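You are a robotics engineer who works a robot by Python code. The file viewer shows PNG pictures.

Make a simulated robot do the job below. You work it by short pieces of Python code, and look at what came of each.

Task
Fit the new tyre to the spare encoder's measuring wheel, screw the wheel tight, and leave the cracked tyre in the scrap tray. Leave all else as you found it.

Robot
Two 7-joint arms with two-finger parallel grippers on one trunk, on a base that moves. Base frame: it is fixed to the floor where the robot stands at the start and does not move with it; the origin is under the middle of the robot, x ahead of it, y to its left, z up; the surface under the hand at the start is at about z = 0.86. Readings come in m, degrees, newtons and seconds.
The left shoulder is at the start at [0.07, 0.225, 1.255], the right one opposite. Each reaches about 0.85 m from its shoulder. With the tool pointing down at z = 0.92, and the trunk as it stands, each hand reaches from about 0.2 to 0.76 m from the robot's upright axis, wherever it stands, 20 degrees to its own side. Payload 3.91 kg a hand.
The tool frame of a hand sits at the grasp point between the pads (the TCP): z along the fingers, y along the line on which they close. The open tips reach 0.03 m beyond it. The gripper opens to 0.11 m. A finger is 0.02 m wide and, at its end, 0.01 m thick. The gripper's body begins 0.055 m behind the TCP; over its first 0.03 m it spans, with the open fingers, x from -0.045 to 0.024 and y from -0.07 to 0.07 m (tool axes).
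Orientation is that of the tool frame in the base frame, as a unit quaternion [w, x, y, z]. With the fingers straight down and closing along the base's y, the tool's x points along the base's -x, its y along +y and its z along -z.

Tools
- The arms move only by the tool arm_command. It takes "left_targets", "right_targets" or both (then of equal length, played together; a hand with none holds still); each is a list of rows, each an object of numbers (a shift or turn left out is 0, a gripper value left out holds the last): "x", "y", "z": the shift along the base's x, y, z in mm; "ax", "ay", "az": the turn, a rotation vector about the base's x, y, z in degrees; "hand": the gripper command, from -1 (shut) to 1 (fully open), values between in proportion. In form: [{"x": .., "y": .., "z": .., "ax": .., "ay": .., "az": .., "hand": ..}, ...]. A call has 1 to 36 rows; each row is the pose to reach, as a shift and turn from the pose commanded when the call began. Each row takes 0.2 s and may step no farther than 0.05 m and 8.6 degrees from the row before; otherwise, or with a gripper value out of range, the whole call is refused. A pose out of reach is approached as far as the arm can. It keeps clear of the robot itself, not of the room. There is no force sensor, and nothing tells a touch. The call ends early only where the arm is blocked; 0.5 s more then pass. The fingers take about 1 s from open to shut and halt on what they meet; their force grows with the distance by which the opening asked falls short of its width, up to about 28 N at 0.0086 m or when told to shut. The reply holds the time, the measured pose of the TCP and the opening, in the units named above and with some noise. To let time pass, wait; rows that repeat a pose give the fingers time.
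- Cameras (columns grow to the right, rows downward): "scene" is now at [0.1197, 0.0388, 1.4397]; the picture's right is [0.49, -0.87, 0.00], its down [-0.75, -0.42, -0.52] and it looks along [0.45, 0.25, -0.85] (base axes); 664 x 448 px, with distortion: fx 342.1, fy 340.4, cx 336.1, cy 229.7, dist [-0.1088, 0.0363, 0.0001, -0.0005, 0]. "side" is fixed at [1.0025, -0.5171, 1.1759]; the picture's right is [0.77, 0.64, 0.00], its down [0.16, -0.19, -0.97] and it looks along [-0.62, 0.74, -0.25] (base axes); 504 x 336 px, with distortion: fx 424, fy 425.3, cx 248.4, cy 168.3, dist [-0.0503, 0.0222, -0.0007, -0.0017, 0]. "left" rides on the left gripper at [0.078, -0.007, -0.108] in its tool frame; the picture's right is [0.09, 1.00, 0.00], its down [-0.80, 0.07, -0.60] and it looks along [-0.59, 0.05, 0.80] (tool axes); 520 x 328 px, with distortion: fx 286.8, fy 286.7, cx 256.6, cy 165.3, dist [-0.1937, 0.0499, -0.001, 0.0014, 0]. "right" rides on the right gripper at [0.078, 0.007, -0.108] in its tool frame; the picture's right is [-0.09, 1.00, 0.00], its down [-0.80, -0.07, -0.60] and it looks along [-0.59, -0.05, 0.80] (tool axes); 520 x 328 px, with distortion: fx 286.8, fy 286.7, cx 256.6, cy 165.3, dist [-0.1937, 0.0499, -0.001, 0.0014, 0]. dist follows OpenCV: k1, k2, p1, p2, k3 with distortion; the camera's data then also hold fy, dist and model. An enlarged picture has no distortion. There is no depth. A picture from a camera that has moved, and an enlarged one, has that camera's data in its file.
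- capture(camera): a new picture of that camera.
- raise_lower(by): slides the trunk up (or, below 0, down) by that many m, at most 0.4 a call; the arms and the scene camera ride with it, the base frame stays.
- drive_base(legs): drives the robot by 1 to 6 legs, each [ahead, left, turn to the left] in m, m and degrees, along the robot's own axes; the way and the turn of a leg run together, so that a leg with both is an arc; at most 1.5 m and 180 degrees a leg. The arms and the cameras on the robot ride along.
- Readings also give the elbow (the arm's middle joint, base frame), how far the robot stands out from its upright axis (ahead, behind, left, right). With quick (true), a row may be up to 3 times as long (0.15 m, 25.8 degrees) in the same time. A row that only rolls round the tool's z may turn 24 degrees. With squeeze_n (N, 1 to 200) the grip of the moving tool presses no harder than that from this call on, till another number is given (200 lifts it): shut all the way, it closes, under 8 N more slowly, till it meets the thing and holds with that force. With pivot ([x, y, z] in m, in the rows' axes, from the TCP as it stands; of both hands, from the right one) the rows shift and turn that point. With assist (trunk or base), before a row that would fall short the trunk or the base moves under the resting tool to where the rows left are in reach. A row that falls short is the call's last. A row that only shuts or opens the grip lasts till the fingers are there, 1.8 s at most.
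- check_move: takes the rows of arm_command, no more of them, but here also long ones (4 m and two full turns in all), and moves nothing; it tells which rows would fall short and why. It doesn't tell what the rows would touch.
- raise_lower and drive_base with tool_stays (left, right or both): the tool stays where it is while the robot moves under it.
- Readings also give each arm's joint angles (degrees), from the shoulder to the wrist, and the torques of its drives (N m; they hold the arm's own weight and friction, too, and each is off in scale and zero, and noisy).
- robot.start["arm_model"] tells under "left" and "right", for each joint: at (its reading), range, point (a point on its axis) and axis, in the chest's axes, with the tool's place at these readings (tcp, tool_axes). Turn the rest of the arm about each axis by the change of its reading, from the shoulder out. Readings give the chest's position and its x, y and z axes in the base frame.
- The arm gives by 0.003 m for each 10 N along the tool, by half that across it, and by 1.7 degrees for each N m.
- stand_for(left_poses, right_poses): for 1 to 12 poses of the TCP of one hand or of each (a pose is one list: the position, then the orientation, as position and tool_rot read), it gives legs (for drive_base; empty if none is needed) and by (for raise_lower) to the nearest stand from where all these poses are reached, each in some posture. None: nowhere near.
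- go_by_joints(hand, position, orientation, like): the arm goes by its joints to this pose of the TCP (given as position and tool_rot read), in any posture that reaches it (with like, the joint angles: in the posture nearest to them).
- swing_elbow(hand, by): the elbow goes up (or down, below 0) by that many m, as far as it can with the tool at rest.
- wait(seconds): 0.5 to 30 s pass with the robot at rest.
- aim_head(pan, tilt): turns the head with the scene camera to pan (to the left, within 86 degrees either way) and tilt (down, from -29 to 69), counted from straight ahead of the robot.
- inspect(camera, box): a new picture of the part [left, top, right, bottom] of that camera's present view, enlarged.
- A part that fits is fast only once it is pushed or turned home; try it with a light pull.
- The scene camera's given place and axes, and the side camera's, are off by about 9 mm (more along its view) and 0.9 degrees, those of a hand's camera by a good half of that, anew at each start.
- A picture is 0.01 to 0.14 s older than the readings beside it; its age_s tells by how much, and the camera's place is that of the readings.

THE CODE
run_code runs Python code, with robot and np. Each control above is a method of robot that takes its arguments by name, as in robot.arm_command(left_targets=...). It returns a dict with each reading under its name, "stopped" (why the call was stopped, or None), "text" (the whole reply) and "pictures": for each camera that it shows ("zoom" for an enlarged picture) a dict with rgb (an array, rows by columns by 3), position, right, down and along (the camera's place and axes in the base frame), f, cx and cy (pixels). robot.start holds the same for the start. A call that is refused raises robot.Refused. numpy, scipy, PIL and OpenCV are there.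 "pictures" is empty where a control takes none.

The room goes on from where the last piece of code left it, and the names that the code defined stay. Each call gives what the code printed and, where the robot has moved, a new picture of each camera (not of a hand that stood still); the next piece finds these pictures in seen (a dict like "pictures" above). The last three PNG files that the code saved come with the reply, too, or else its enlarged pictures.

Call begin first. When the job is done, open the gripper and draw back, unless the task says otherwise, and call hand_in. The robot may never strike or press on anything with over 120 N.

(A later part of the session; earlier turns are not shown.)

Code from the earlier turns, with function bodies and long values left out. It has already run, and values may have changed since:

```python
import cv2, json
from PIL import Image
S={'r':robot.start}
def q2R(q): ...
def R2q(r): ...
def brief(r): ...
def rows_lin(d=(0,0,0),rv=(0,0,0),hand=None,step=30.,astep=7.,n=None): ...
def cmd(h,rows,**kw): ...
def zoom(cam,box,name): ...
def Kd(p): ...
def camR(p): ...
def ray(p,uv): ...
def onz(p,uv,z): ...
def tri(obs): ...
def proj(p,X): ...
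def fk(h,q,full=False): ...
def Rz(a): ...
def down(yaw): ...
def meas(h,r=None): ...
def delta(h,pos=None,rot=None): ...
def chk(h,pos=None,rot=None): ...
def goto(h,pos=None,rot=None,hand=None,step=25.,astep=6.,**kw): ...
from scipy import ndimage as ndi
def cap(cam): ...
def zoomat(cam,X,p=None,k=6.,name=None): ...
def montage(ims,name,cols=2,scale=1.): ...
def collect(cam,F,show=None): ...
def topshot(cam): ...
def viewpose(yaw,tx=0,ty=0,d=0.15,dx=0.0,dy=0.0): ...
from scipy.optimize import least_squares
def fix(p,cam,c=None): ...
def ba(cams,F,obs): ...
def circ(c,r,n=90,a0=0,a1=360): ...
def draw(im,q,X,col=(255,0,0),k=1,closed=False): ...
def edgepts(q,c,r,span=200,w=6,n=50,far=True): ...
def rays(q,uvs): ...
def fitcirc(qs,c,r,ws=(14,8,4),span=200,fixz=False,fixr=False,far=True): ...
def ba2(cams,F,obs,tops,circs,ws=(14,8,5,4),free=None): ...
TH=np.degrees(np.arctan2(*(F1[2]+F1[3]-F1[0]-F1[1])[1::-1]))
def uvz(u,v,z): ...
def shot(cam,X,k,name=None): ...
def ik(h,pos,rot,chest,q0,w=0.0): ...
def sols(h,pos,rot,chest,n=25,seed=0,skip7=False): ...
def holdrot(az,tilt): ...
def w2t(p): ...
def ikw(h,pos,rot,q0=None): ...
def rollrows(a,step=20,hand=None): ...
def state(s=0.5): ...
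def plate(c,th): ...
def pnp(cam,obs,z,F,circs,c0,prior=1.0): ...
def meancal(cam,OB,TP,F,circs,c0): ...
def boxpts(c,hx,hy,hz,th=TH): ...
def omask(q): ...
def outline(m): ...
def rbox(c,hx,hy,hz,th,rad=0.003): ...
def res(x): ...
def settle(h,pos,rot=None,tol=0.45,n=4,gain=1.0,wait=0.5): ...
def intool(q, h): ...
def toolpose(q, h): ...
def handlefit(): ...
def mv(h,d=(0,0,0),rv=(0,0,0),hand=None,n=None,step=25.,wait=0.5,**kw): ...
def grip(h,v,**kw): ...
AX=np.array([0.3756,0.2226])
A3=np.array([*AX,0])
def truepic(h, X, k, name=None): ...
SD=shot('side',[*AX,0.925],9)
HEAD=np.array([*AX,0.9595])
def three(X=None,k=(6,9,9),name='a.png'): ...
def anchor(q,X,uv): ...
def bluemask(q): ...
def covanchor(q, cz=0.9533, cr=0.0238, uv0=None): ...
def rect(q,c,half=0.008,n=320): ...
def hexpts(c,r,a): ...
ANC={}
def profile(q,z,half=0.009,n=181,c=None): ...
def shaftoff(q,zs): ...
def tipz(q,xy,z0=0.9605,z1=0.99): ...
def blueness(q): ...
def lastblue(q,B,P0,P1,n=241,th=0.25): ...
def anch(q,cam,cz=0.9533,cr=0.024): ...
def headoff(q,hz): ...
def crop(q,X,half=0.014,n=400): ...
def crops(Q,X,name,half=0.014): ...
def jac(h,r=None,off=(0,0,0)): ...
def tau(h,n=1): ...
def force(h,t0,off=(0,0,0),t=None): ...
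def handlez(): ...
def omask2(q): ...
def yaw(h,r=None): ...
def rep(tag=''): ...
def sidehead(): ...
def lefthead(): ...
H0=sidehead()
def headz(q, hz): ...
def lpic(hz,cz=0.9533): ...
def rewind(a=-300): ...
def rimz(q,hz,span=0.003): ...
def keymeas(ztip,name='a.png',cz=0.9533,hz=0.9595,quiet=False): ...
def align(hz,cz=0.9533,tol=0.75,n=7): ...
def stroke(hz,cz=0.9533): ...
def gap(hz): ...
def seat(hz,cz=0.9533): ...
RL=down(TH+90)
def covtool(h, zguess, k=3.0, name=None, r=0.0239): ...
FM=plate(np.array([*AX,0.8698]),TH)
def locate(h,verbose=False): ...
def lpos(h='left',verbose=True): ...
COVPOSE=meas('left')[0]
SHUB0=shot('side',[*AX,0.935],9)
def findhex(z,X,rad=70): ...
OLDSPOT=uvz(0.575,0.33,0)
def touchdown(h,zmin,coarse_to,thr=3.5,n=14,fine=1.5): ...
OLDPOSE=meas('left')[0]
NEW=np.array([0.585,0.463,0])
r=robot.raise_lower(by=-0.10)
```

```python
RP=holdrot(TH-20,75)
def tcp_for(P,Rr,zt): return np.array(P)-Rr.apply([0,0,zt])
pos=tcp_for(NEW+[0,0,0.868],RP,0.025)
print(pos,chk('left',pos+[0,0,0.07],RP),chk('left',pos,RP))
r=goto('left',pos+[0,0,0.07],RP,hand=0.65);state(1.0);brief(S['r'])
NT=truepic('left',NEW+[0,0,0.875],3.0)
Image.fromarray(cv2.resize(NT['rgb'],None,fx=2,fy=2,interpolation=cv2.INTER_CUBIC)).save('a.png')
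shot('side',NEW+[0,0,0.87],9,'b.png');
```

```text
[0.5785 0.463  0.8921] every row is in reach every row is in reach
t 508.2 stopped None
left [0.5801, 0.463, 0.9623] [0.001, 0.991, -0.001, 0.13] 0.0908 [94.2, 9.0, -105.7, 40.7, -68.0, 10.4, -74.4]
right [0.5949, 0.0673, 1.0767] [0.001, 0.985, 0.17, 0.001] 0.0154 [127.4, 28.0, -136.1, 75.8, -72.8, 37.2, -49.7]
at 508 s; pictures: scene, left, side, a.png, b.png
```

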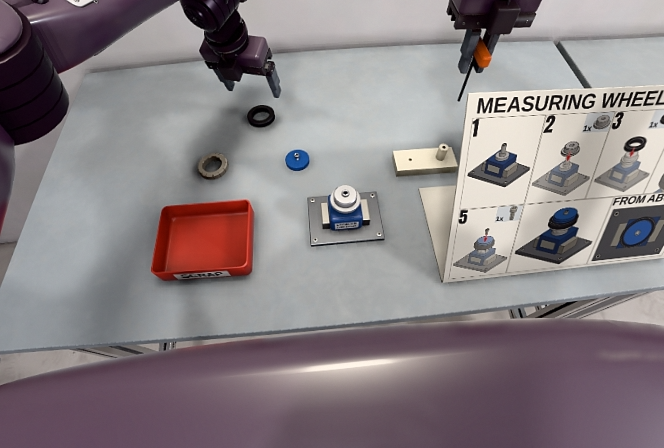

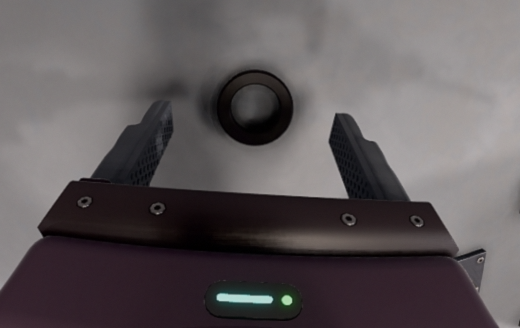

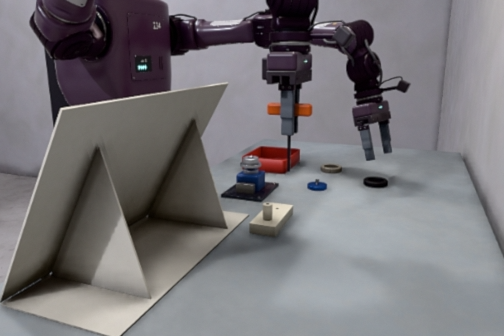

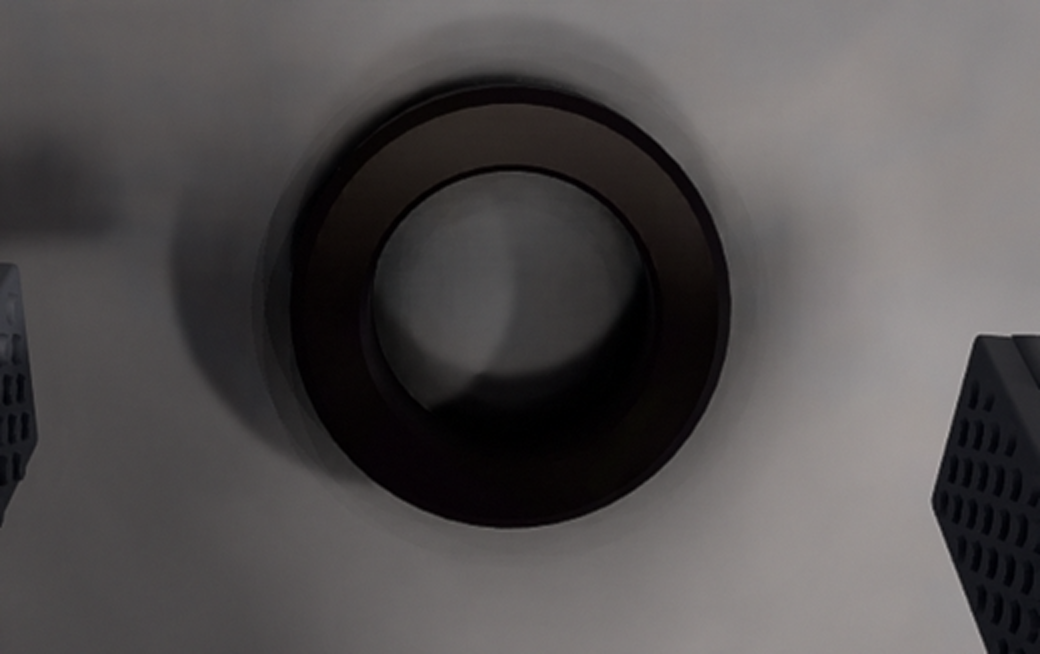

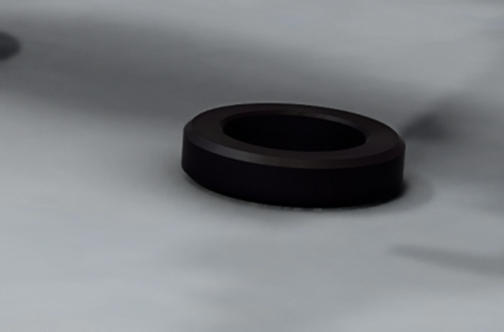

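```python
c=onz(NT,(511.5/2-0.25,307/2-0.25),0.871);x,m=fitcirc([NT],c,0.0298,ws=(6,3),span=250,fixz=True);print(c,x,m)
NEW=np.array([x[0],x[1],0])
pos=tcp_for(NEW+[0,0,0.8675],RP,0.0255);print(pos)
p=meas('left')[0]
mv('left',(pos+[0,0,0.012]-p)*1000,n=8,wait=0.8);print(S['r']['left_position'])
q=truepic('left',NEW+[0,0,0.873],2.2);x,m=fitcirc([q],[*NEW[:2],0.871],0.0298,ws=(10,6,3),span=250,fixz=True);print(x,m)
NEW=np.array([x[0],x[1],0]);pos=tcp_for(NEW+[0,0,0.8675],RP,0.0255)
T0L=np.array(S['r']['left_joint torques'])
mv('left',(pos-meas('left')[0])*1000,n=5,wait=0.8);print(S['r']['left_position'],pos,force('left',T0L))
a=shot('side',NEW+[0,0,0.875],7)
q=truepic('left',NEW+[0,0,0.873],2.2)
montage([a['rgb'],q['rgb']],'a.png')
```

```text
[0.5861 0.4602 0.871 ] [0.5847 0.4602 0.871  0.0297] 0.005708678373097381
[0.5781 0.4602 0.8921]
[0.5793, 0.4604, 0.9046]
[0.5846 0.4599 0.871  0.0296] 0.05539392703192078
[0.5783, 0.4596, 0.8924] [0.578  0.4599 0.8921] [-0.1611  0.0256  0.2265]
at 513 s; pictures: scene, left, side, a.png
```

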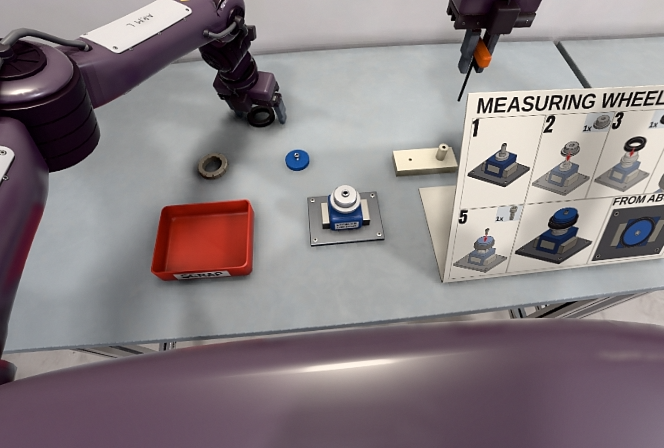

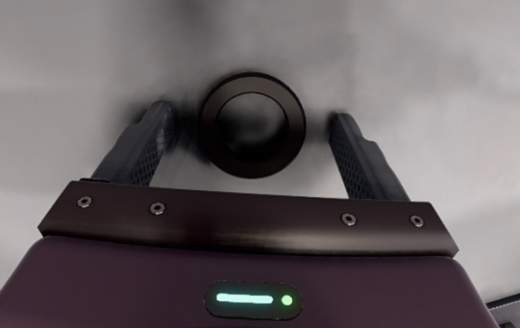

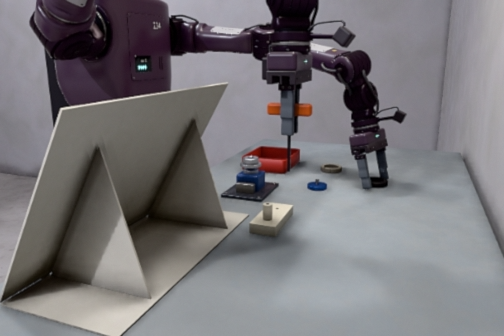

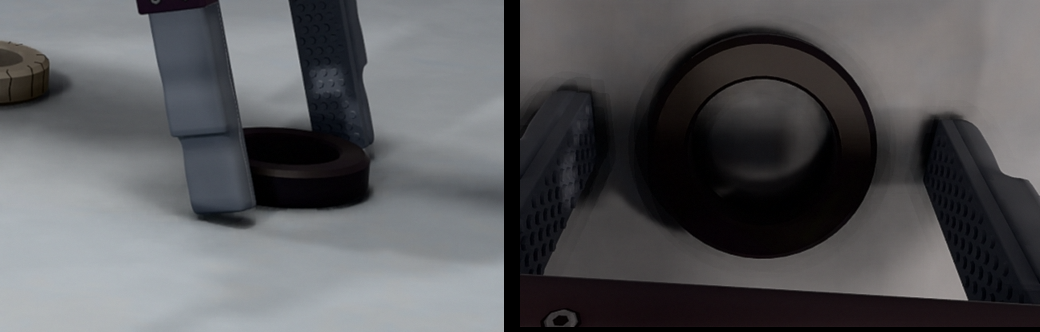

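```python
print(grip('left',0.25),grip('left',-1))
pt,qt=meas('left');NEWGRIP=(pt,qt)
q=truepic('left',NEW+[0,0,0.873],2.2);x,m=fitcirc([q],[*NEW[:2],0.871],0.0298,ws=(6,3),span=130,fixz=True,fixr=True);print(x,m)
TYT=qt.inv().apply(np.array([x[0],x[1],0.8675])-pt);print('tyre centre in tool',TYT*1000)
NG0=q
mv('left',(0,0,40),n=6);print(S['r']['left_gripper_width'])
r=robot.raise_lower(by=0.13);S['r']=r;brief(r);print(r['chest position'])
RQ=holdrot(TH-90,75)
pos=np.array([*AX,0.9368+0.06])-RQ.apply(TYT);print(chk('left',pos,RQ))
r=goto('left',pos+[0,0,0.02],RQ,step=20,astep=5);r=goto('left',np.array([*AX,0.9368+0.03])-RQ.apply(TYT),RQ,step=12);state(1.0);brief(S['r'])
p,d=lpos();print(p)
NG1=truepic('left',meas('left')[0]+RQ.apply(TYT)+[0,0,0.0055],2.2)
a=shot('side',[*AX,0.95],8)
montage([NG0['rgb'],NG1['rgb'],a['rgb']],'a.png')
```

```text
0.0687 0.0587
[0.5846 0.4601 0.871  0.0298] 0.008010591703895217
tyre centre in tool [-0.6363 -0.2509 26.8584]
0.0587
t 520.4 stopped None
left [0.577, 0.4602, 1.0614] [-0.002, 0.991, 0.0, 0.131] 0.0587 [91.4, 9.4, -106.3, 41.9, -65.2, 8.6, -73.4]
right [0.5946, 0.0671, 1.206] [0.001, 0.985, 0.17, 0.001] 0.0154 [127.1, 28.2, -135.6, 76.0, -73.0, 36.9, -49.7]
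[-0.0352, 0.1221, 1.3609]
every row is in reach
t 527.5 stopped None
left [0.3729, 0.2298, 0.9952] [0.076, 0.811, -0.57, 0.107] 0.0587 [89.8, 17.1, -109.5, 97.7, -55.7, -0.3, -100.1]
right [0.5952, 0.0664, 1.207] [0.001, 0.985, 0.17, 0.001] 0.0154 [127.6, 27.8, -136.1, 75.6, -73.2, 37.6, -50.0]
locate 2 [0.13 1.33 2.18] 0.07
[0.373  0.2311 0.9974]
at 528 s; pictures: scene, right, left, side, a.png
```

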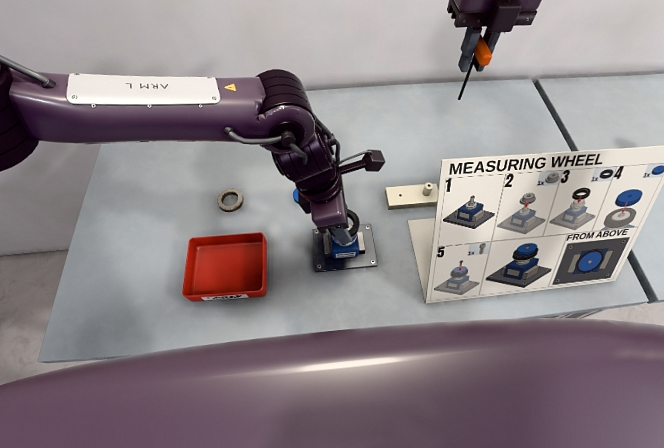

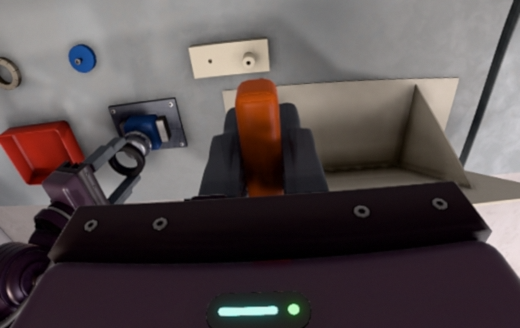

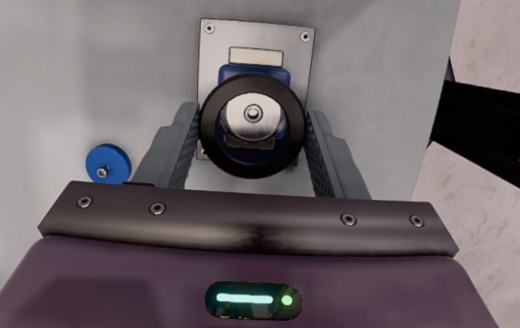

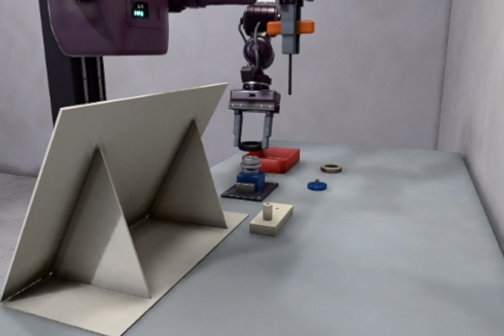

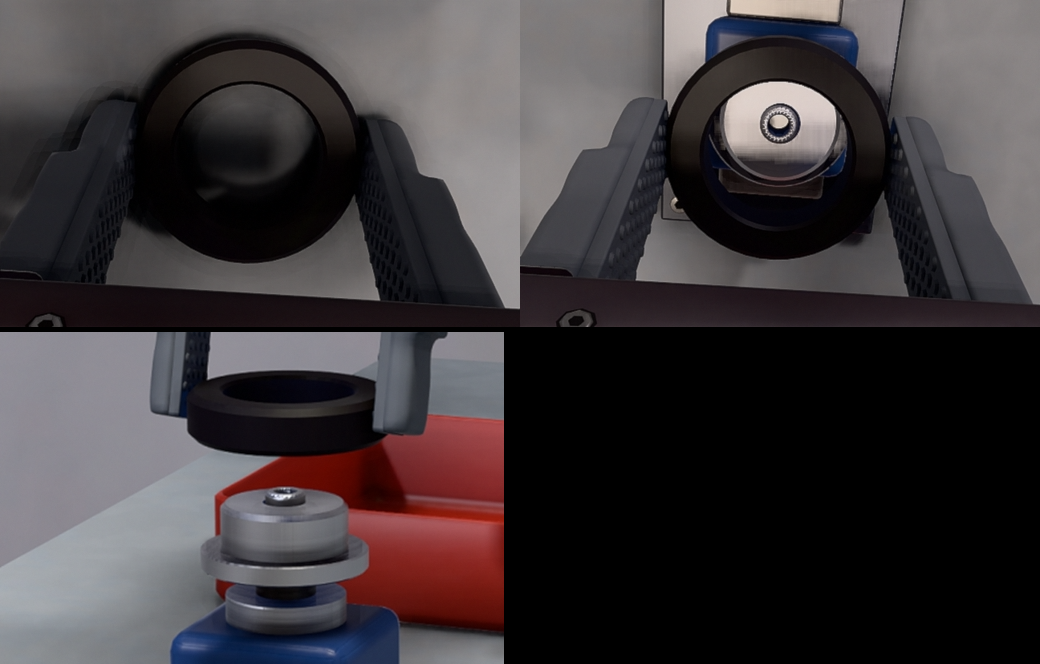

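```python
def tyremodel(c,n=None):
    return np.vstack([circ(c+[0,0,dz],r,60) for dz,r in [(-0.0075,0.028),(-0.0055,0.030),(0.0055,0.030),(0.0075,0.028)]])
def tyremeas(name=None):
    p,d=lpos(verbose=False);pt,qt=meas('left');c0=p+qt.apply(TYT)
    q=truepic('left',c0-d,2.2);q['position']=q['position']+d
    s=shot('side',c0,8);s['position']=s['position']+ANC['side']
    # side view: darkest band's lower and upper outline at the middle, left camera: outer outline
    g=cv2.GaussianBlur(q['rgb'].astype(np.float32).max(2),(0,0),1)
    pts=[]
    az=np.arctan2(*(c0-q['position'])[1::-1])
    for a in np.radians(np.r_[np.arange(-60,61,8),np.arange(125,236,8)]):
        n=np.array([np.cos(az+a),np.sin(az+a),0]);t=np.linspace(0.026,0.035,91);uv=proj(q,c0+t[:,None]*n)
        v=np.sqrt(ndi.map_coordinates(g,[uv[:,1],uv[:,0]],order=1));dv=ndi.gaussian_filter1d(v,1.5,order=1)
        if dv.max()>0.15: pts.append(uv[dv.argmax()])
    pts=np.array(pts)
    def res(x):
        hull=cv2.convexHull(proj(q,tyremodel(x)).astype(np.float32))
        return np.array([cv2.pointPolygonTest(hull,(float(a),float(b)),True) for a,b in pts]+[(x[2]-c0[2])*1000*3])
    sol=least_squares(res,c0,jac=lambda x:np.array([(res(x+dd)-res(x-dd))/2e-4 for dd in np.eye(3)*1e-4]).T,loss='cauchy',f_scale=0.7)
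    c=sol.x
    if name:
        ims=[]
        for qq in(q,s):
            im=cv2.resize(qq['rgb'],None,fx=1.5,fy=1.5,interpolation=cv2.INTER_CUBIC)
            hull=cv2.convexHull(((proj(qq,tyremodel(c))+0.5)*1.5-0.5).astype(np.float32))
            cv2.polylines(im,[np.round(hull*16).astype(np.int32)],True,(0,255,0),1,cv2.LINE_AA,4)
            draw(im,qq,circ([*AX,0.946],0.0055),(255,0,0),k=1.5);ims.append(im)
        montage(ims,name)
    return c,c0,len(pts),np.median(abs(sol.fun))
c,c0,n,m=tyremeas('a.png');print((c-[*AX,0])*1000,(c0-[*AX,0])*1000,n,m)
```

```text
[ -0.5051   3.0023 967.6229] [ -0.2151   2.6015 971.2701] 30 0.17913301798927223
at 528 s; pictures: a.png
```

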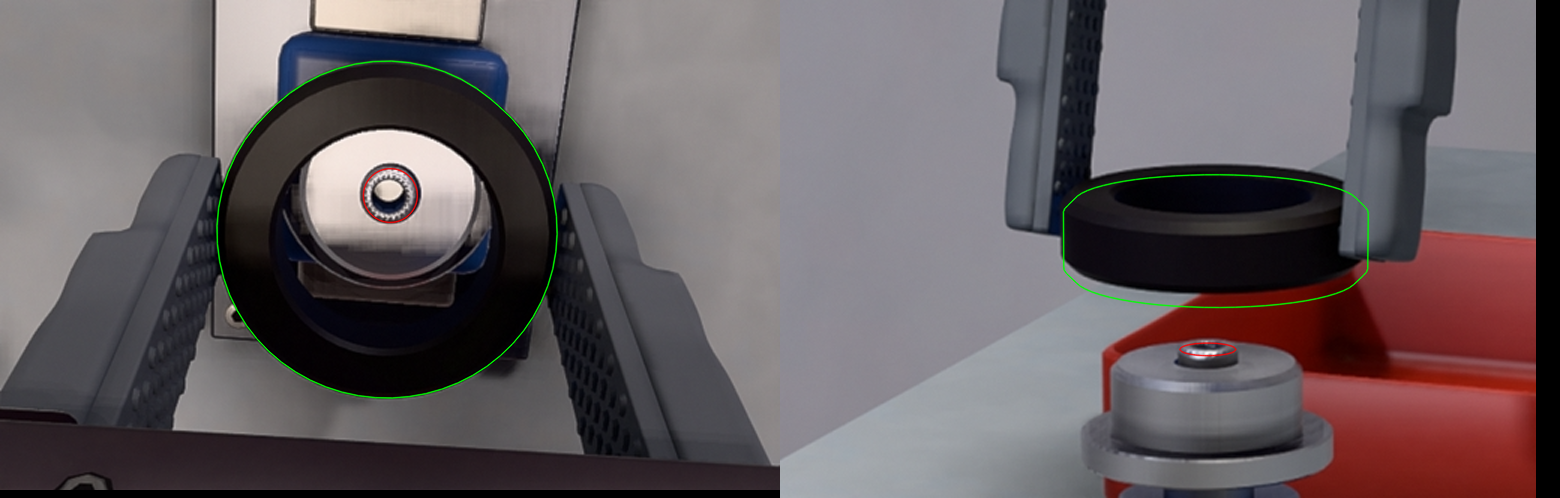

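```python
def tyremodel(c,n=None):
    return np.vstack([circ(c+[0,0,dz],r,60) for dz,r in [(-0.007,0.0275),(-0.005,0.0295),(0.005,0.0295),(0.007,0.0275)]])
TYT=TYT+RQ.inv().apply([0,0,-0.0012])
c,c0,n,m=tyremeas();print((c-[*AX,0])*1000,(c0-[*AX,0])*1000,n,m)
mv('left',(np.array([*AX,0.9545])-c)*1000,n=6,wait=0.8)
for i in range(4):
    c,c0,n,m=tyremeas('a.png');e=(c-[*AX,0.9535])*1000;print(e,(c0-[*AX,0.9535])*1000,n,m)
    if np.hypot(*e[:2])<0.6: break
    mv('left',-e*0.6,n=2,wait=0.8)
```

```text
[ -0.1632   2.4122 970.6087] [ -0.2122   2.598  970.086 ] 30 0.258121691865598
[1.6153 0.1865 0.2518] [ 1.5681  0.4372 -0.5846] 27 0.2306174631502821
[0.8908 0.1746 0.44  ] [ 0.848   0.4647 -0.4426] 27 0.17787218845922786
[-0.3675  0.458  -0.1571] [-0.3936  0.736  -0.9704] 29 0.17753803837521787
at 533 s; pictures: scene, left, side, a.png
```

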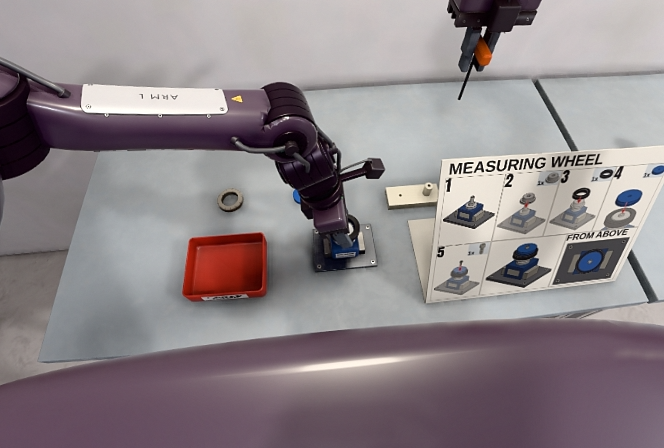

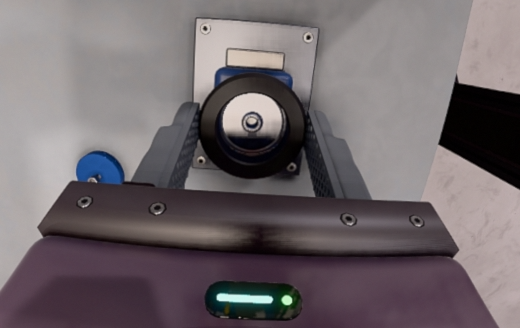

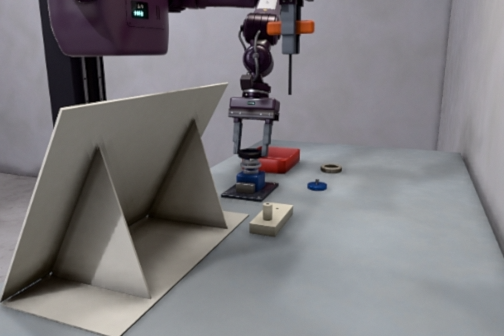

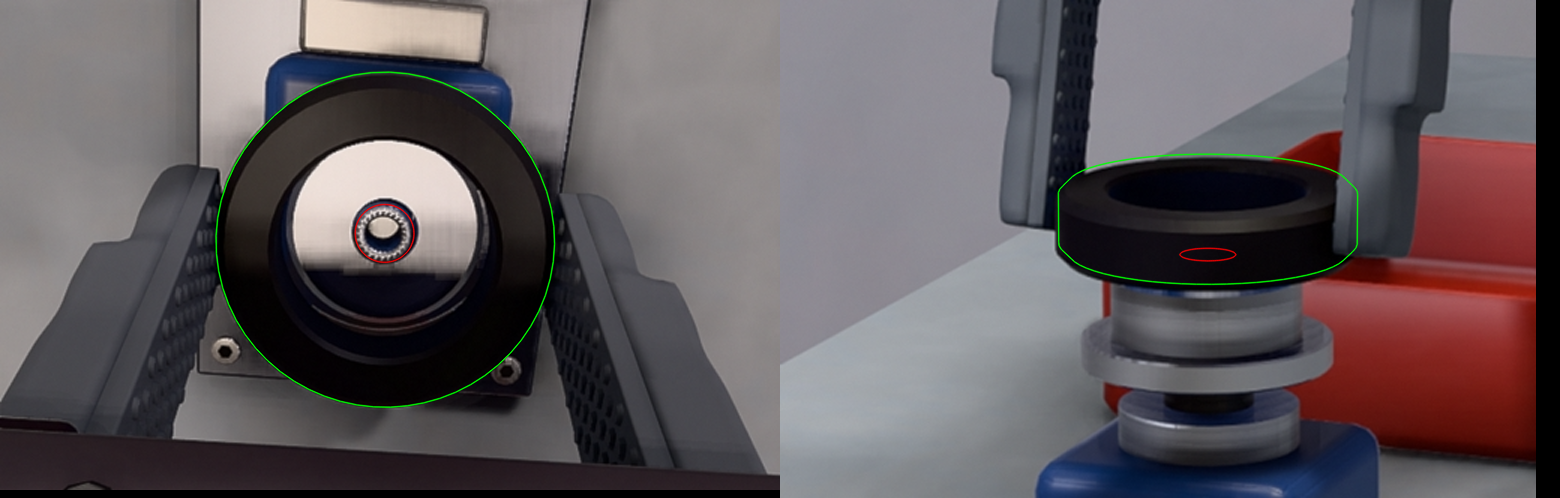

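```python
T0L=tau('left',1);ims=[]
mv('left',(0.2,-0.3,-3),n=3,wait=0.6);print(S['r']['left_position'],force('left',T0L).round(1))
for i in range(9):
    c,c0,n,m=tyremeas();F=force('left',T0L);print(((c-[*AX,0.9368])*1000).round(1),F.round(1),S['r']['left_gripper_width'])
    if i%2==0: ims.append(shot('side',[*AX,0.94],8)['rgb'])
    if F[2]>5: break
    e=(c-[*AX,0.9368])*1000
    mv('left',(-e[0]*0.4,-e[1]*0.4,-3 if e[2]>3.5 else -1.5),n=3,wait=0.6)
ims.append(shot('side',[*AX,0.94],8)['rgb']);montage(ims,'a.png',cols=3)
```

```text
[0.3735, 0.228, 0.976] [ 0.4 -1.  -1. ]
[ 0.2 -0.1 14.8] [ 0.4 -1.  -1. ] 0.0587
[-0.1  0.4 10.4] [ 0.2 -0.5  0.1] 0.0587
[-0.4 -0.4  8.6] [ 0.4 -0.6 -0.8] 0.0587
[ 0.7 -0.2  5.5] [-0.  -0.6 -0.8] 0.0587
[0.4 0.8 2.1] [-0.1 -0.2 -0.9] 0.0587
[-0.5 -0.2  1.4] [0.8 0.5 2.4] 0.0587
[-0.6 -0.2  1.4] [-0.2 -0.1  6.5] 0.0587
at 544 s; pictures: scene, left, side, a.png
```

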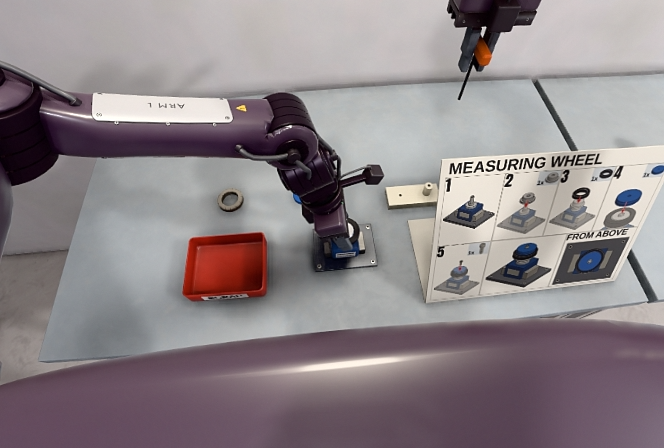

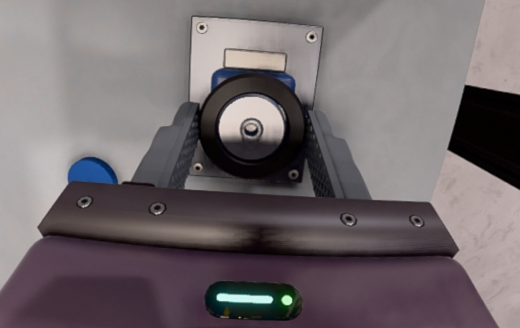

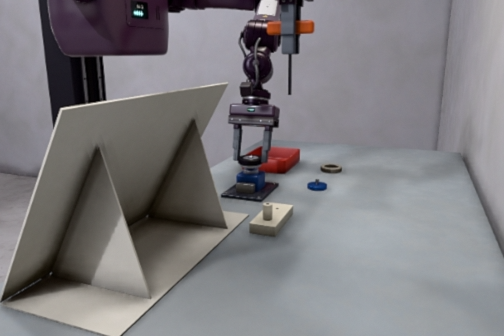

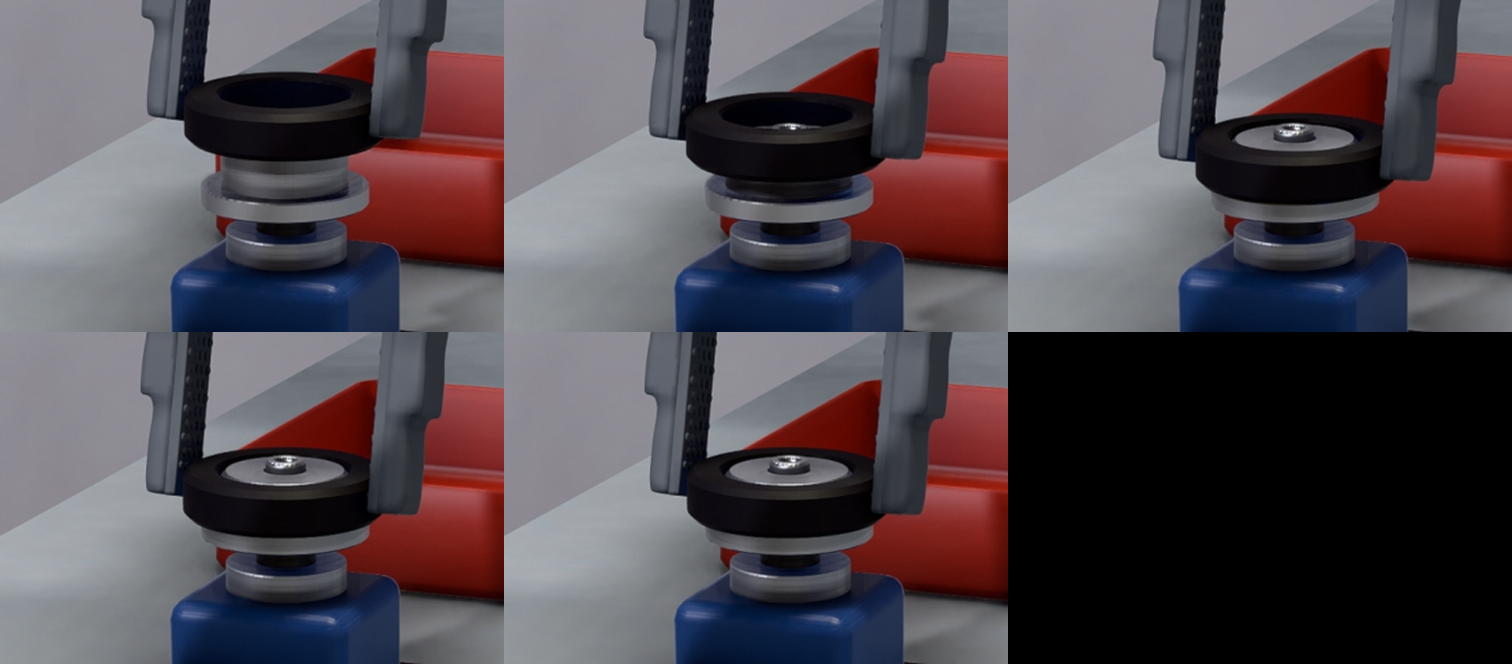

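```python
mv('left',(0,0,-1.8),n=2,wait=0.8);print(force('left',T0L).round(1),S['r']['left_position'])
mv('left',(0,0,3.3),n=2,wait=0.6);print(force('left',T0L).round(1),S['r']['left_position'])
print(grip('left',0.25),grip('left',0.55))
mv('left',(0,0,50),n=6,wait=0.8)
S1=shot('side',[*AX,0.935],9)
p,d=lpos();q=truepic('left',[*AX,0.945],3.2);q['position']=q['position']+d
montage([cv2.resize(SHUB0['rgb'],None,fx=1.5,fy=1.5,interpolation=cv2.INTER_CUBIC),cv2.resize(S1['rgb'],None,fx=1.5,fy=1.5,interpolation=cv2.INTER_CUBIC)],'a.png')
Image.fromarray(cv2.resize(q['rgb'],None,fx=1.5,fy=1.5,interpolation=cv2.INTER_CUBIC)).save('b.png')
```

```text
[-0.9  0.1  9.3] [0.3725, 0.2266, 0.963]
[ 1.  -2.4  2.1] [0.3726, 0.227, 0.963]
0.0686 0.0857
locate 4 [-0.42  1.94  2.71] 0.08
at 552 s; pictures: scene, left, side, a.png, b.png
```

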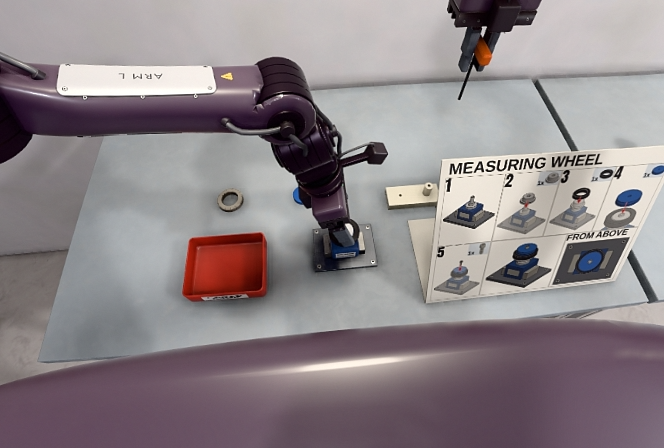

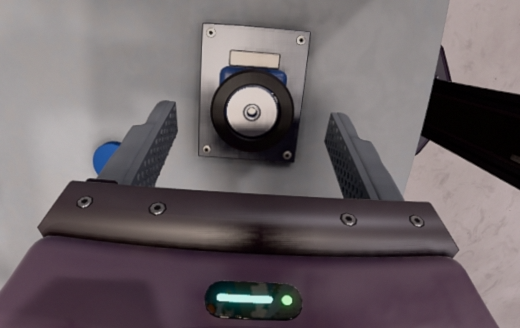

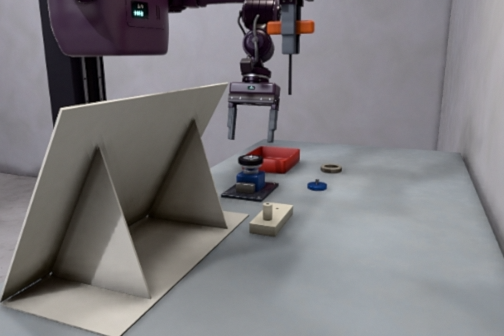

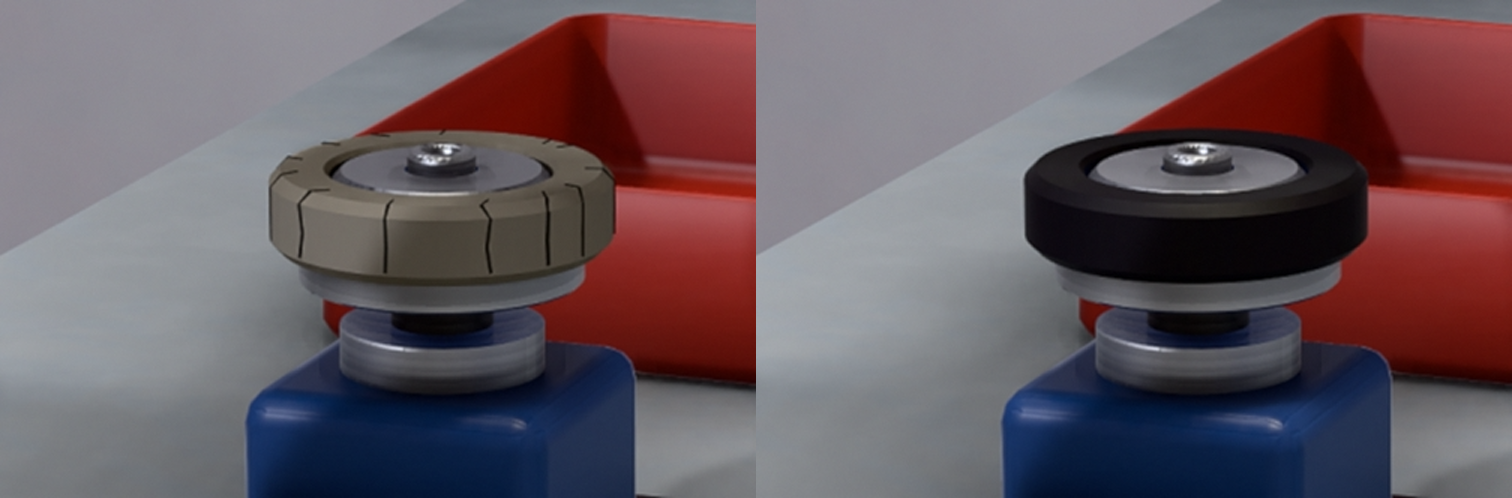

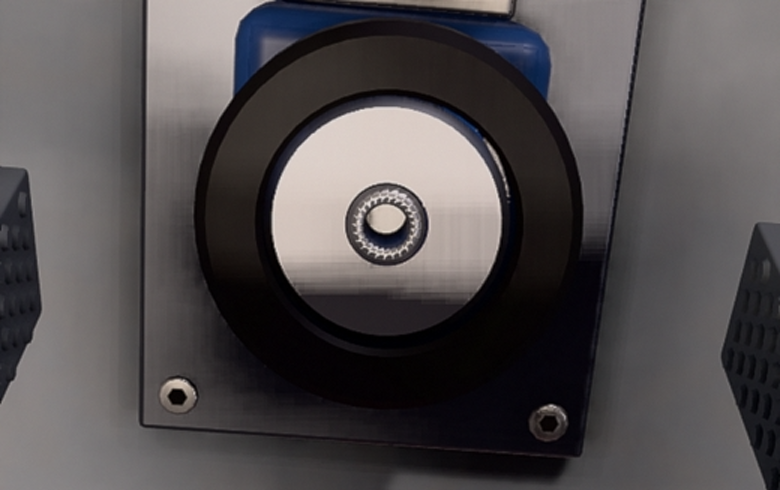

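```python
mv('left',(0,0,20),n=2,wait=0)
print(chk('left',COVPOSE+[0,0,0.1],RL))
goto('left',COVPOSE+[0,0,0.13],RL,hand=0.4,step=20,astep=4)
goto('left',COVPOSE+[0,0,0.025],RL,step=15);state(1.0);brief(S['r'])
def covfit(q,c,cr=0.024):
    # centre of the cover's top face at the given height, from its blue outline
    B=blueness(q);c=np.array(c,float)
    for it in range(3):
        d=c-q['position'];az=np.arctan2(d[1],d[0]);A=[];b=[]
        for a in np.radians(np.r_[np.arange(-85,-14,7),np.arange(15,86,7)]):
            n=np.array([np.cos(az+a),np.sin(az+a),0]);t=lastblue(q,B,c+n*(cr-0.006),c+n*(cr+0.006))
            if t is not None: A.append([n[0],n[1],1]);b.append((t-0.5)*0.012)
        A=np.array(A);b=np.array(b)
        s=least_squares(lambda x:np.r_[(A@x-b)*1000,x[2]*1500],np.zeros(3),loss='cauchy',f_scale=0.15,x_scale=1e-3)
        c[:2]+=s.x[:2]
    return c,s.x[2],len(b),np.median(abs(s.fun))
q=truepic('left',[*COVPOSE[:2],0.868],2.5);c,dr,n,m=covfit(q,[*COVPOSE[:2],0.8585+0.0085]);print(c,dr,n,m,COVPOSE)
im=q['rgb'].copy();draw(im,q,circ(c,0.024),(0,255,0));Image.fromarray(im).save('a.png')
T0L=np.array(S['r']['left_joint torques'])
mv('left',(np.array([c[0],c[1],0.8905])-meas('left')[0])*1000,n=6,wait=0.8);print(S['r']['left_position'],force('left',T0L))
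q=truepic('left',[*COVPOSE[:2],0.868],2.5);c,dr,n,m=covfit(q,c);print(c,dr,n,m,(c-meas('left')[0])*1000)
shot('side',[*COVPOSE[:2],0.875],8,'b.png');
```

```text
every row is in reach
t 558.7 stopped None
left [0.4818, 0.347, 0.9136] [-0.002, 0.818, -0.575, 0.001] 0.0762 [83.7, -0.9, -123.1, 50.6, -59.3, 14.5, -122.3]
right [0.595, 0.0665, 1.2061] [0.001, 0.985, 0.17, 0.001] 0.0154 [127.7, 27.9, -136.0, 75.8, -73.2, 37.5, -49.9]
[0.4842 0.346  0.867 ] 3.242249541387423e-05 22 0.029238050260017287 [0.4836 0.3453 0.8898]
[0.487, 0.3435, 0.8906] [0.112  0.0372 0.5716]
[0.4851 0.3454 0.867 ] 1.557744254549568e-05 22 0.01361880183181946 [ -1.9382   1.9259 -23.6   ]
at 561 s; pictures: scene, left, side, a.png, b.png
```

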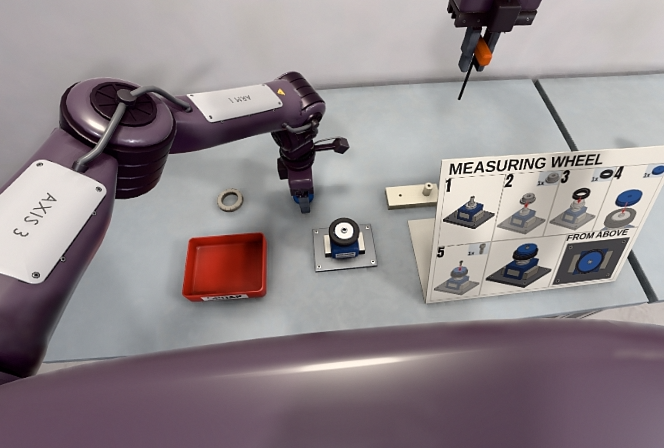

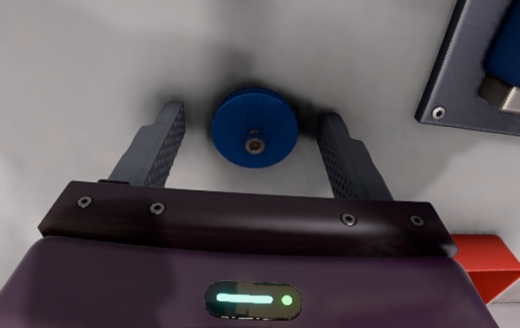

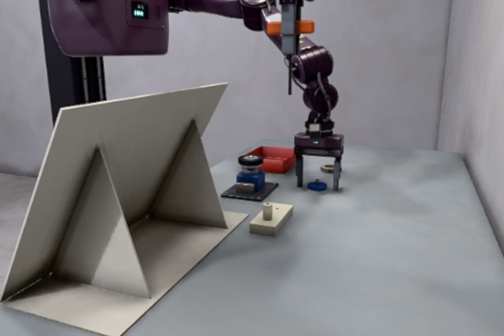

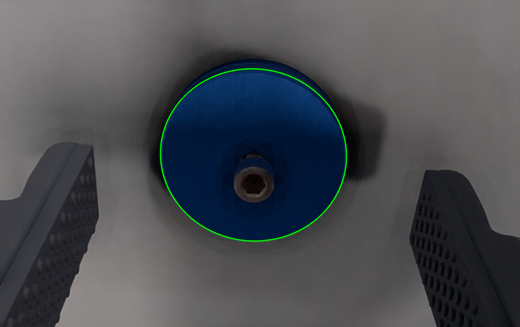

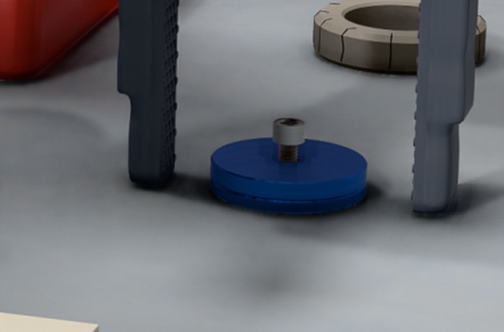

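```python
for i in range(3):
    e=(c-meas('left')[0])[:2]*1000
    if np.hypot(*e)<0.8: break
    mv('left',(e[0]*0.7,e[1]*0.7,(0.8903-meas('left')[0][2])*500),n=2,wait=0.7)
    q=truepic('left',[*COVPOSE[:2],0.868],2.5);c,dr,n,m=covfit(q,c);print((c-meas('left')[0])*1000,S['r']['left_position'],force('left',T0L).round(1))
print(grip('left',0.0),grip('left',-1))
CG=meas('left');print(CG)
mv('left',(0,0,12),n=8,wait=0.5)
a=shot('side',[*COVPOSE[:2],0.88],8)
mv('left',(0,0,115),step=15,wait=0)
goto('left',[*AX,1.015],RL,step=15);goto('left',[*AX,0.992],RL,step=8);state(1.0);brief(S['r'])
p,d=lpos();print(p)
b=shot('side',[*AX,0.955],9);q=truepic('left',[*AX,0.97],2.2)
montage([a['rgb'],b['rgb'],q['rgb']],'a.png')
```

```text
[  0.0252  -1.3755 -22.    ] [0.4834, 0.3466, 0.889] [-0.3 -0.1  0.2]
[ -0.0409   1.4396 -24.3   ] [0.4829, 0.3448, 0.8913] [-0.2  0.2  0.3]
[ -0.0465   1.4465 -24.3   ] [0.4829, 0.3448, 0.8913] [-0.1 -0.1  0.7]
0.0542 0.0473
(array([0.4844, 0.3449, 0.8903]), Rotation.from_matrix(array([[ 0.336 , -0.9419,  0.0018],
                            [-0.9419, -0.3359,  0.0061],
                            [-0.0051, -0.0038, -1.    ]])))
t 577.5 stopped None
left [0.3767, 0.2212, 0.9909] [0.0, 0.818, -0.576, 0.001] 0.0473 [91.8, 2.2, -111.1, 87.1, -68.9, 2.7, -94.9]
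right [0.595, 0.0664, 1.206] [0.001, 0.985, 0.17, 0.001] 0.0154 [127.6, 27.8, -136.0, 75.6, -73.2, 37.6, -49.9]
locate 1 [-1.71 -0.14  0.35] 0.01
[0.375  0.2211 0.9913]
at 577 s; pictures: scene, left, side, a.png
```

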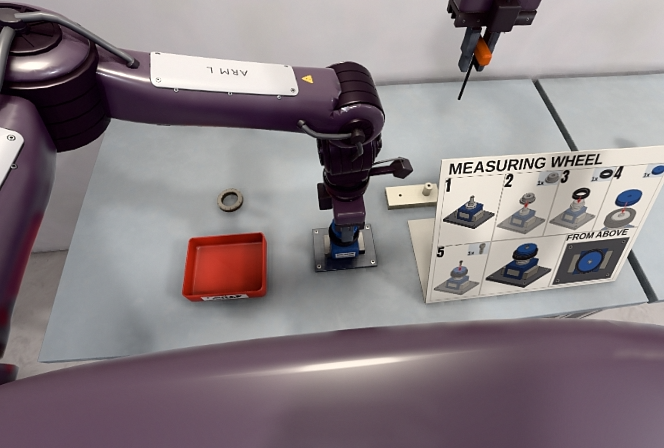

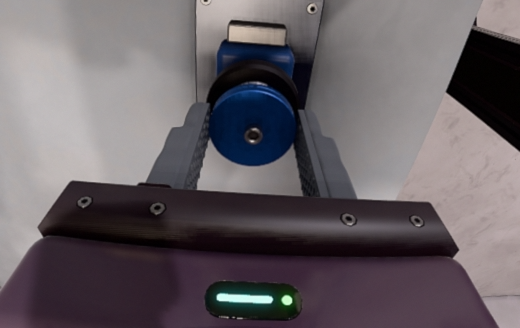

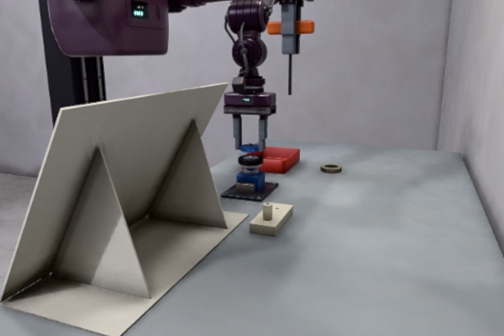

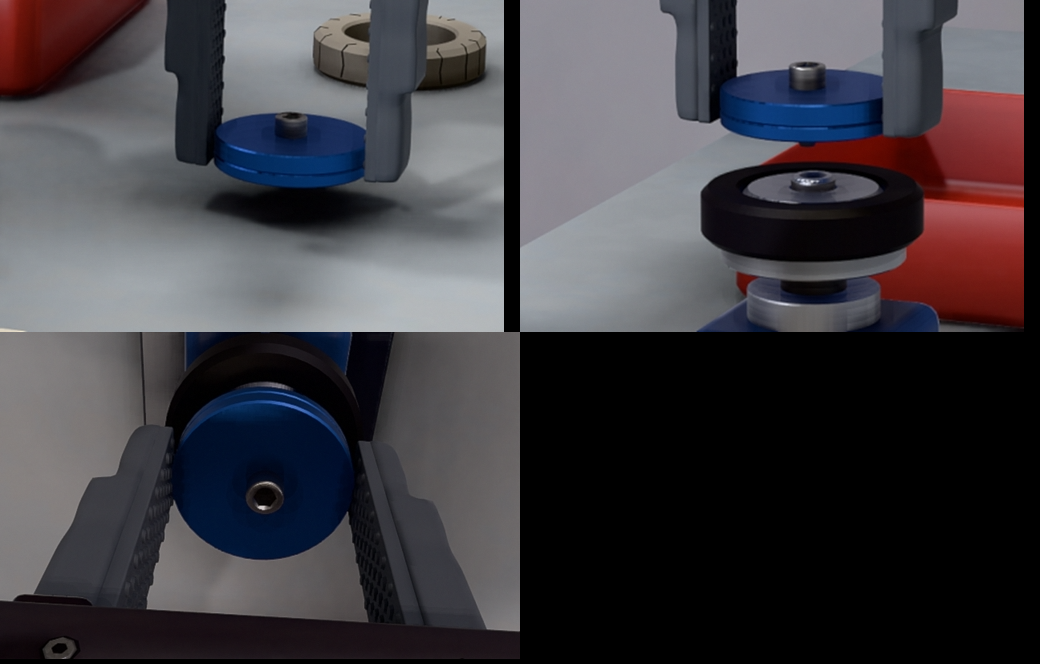

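```python
def locate(h,verbose=False,prior=np.array([0.0003,0.001,0.0026]),w=np.array([0.08,0.08,0.4])):
    p=cap(h);pt,qt=meas(h);obs=[]
    def place(z):
        t=intool(z,h);q=dict(z);q['position']=pt+qt.apply(t['position']);M=qt.as_matrix()@camR(t);q['right'],q['down'],q['along']=M.T;return q
    pp=place(p)
    for j,X in enumerate(FM):
        uv=proj(pp,X-prior)[0]
        if not(4<uv[0]<516 and 1<uv[1]<190): continue
        q=place(zoomat(h,X-prior,pp));b=findhex(q,X-prior,rad=40)
        if b: obs.append((q,X,np.array(b[1:3])))
    if len(obs)==0: return None
    def res(d):
        out=[]
        for q,X,uv in obs: out+=list((proj(q,X-d)[0]-uv)*np.linalg.norm(X-q['position'])/q['f']*1000)
        return np.array(out+list((d-prior)*1000*w))
    s=least_squares(res,prior,x_scale=1e-3)
    if verbose: print('locate',len(obs),(s.x*1000).round(2),np.abs(s.fun[:-3]).max().round(2))
    return s.x
def sidecov(zguess):
    s=shot('side',[*AX,0.952],9);s['position']=s['position']+ANC['side']
    B=blueness(s);d=HEAD-s['position'];f=np.array([d[0],d[1],0]);f/=np.linalg.norm(f);l=np.array([-f[1],f[0],0])
    # left outline at mid height, and the lower front edge
    c=np.array([*AX,zguess-0.004]);t=lastblue(s,B,c+l*0.015,c+l*0.031,th=0.3)
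    c=A3-f*0.0226+l*0.008;t2=lastblue(s,B,c+[0,0,zguess-0.004],c+[0,0,zguess-0.016],th=0.3)
    return (15+16*t if t else np.nan),(zguess-0.004-0.012*t2 if t2 else np.nan),s,l
# the same measures on the wheel as found
s=dict(SD);s['position']=s['position']+ANC['side']
B=blueness(H0);d=HEAD-H0['position'];f=np.array([d[0],d[1],0]);f/=np.linalg.norm(f);l=np.array([-f[1],f[0],0])
c=np.array([*AX,0.9493]);L_REF=15+16*lastblue(H0,B,c+l*0.015,c+l*0.031,th=0.3)
c=A3-f*0.0226+l*0.008;Z_REF=0.9493-0.012*lastblue(H0,B,c+[0,0,0.9493],c+[0,0,0.9373],th=0.3);print(L_REF,Z_REF)
def covmeas(name=None):
    zr=S['r']['left_position'][2]-0.0207
    lat,zb,s,l=sidecov(zr);zt=0.9533+zb-Z_REF
    p,d=lpos(verbose=False);q=truepic('left',[*AX,zt],2.4);q['position']=q['position']+d
    c,dr,n,m=covfit(q,[*AX,zt-0.0004])
    e=np.r_[(c[:2]-AX)*1000,(zt-0.9533)*1000]
    print('  cover',e.round(2),'side lateral %.2f vs %.2f'%(lat-L_REF,np.dot(e[:2],l[:2])),'zr %.1f'%((zr-0.9533)*1000),'dr %.2f'%(dr*1000),n,(d*1000).round(1))
    if name:
        im=q['rgb'].copy();draw(im,q,circ(c,0.024),(0,255,0));montage([im,s['rgb']],name)
    return e,s
e,s=covmeas()
mv('left',(-e[0],-e[1],-(e[2]-8)),n=4,wait=0.8)
for i in range(4):
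    e,s=covmeas('a.png')
    if np.hypot(*e[:2])<0.6: break
    mv('left',(-e[0]*0.6,-e[1]*0.6,-(e[2]-7)*0.6),n=2,wait=0.8)
```

```text
29.14679263660356 0.9436971608062821
  cover [-0.14 -1.09 17.47] side lateral -3.52 vs 0.80 zr 16.9 dr 0.00 22 [-1.3 -0.2  2.6]
  cover [-0.6  -0.37  8.37] side lateral -3.69 vs 0.70 zr 8.0 dr 0.04 22 [-0.2 -0.7  2.6]
  cover [-0.59 -0.4   8.38] side lateral -3.72 vs 0.70 zr 8.0 dr 0.05 22 [-0.2 -0.7  2.6]
  cover [-0.2   1.4   6.65] side lateral -4.82 vs -0.74 zr 7.5 dr 0.24 22 [1.1 0.2 2.6]
  cover [0.41 0.41 7.56] side lateral -4.73 vs -0.58 zr 8.2 dr 0.24 22 [0.6 1.  2.6]
at 584 s; pictures: scene, left, side, a.png
```

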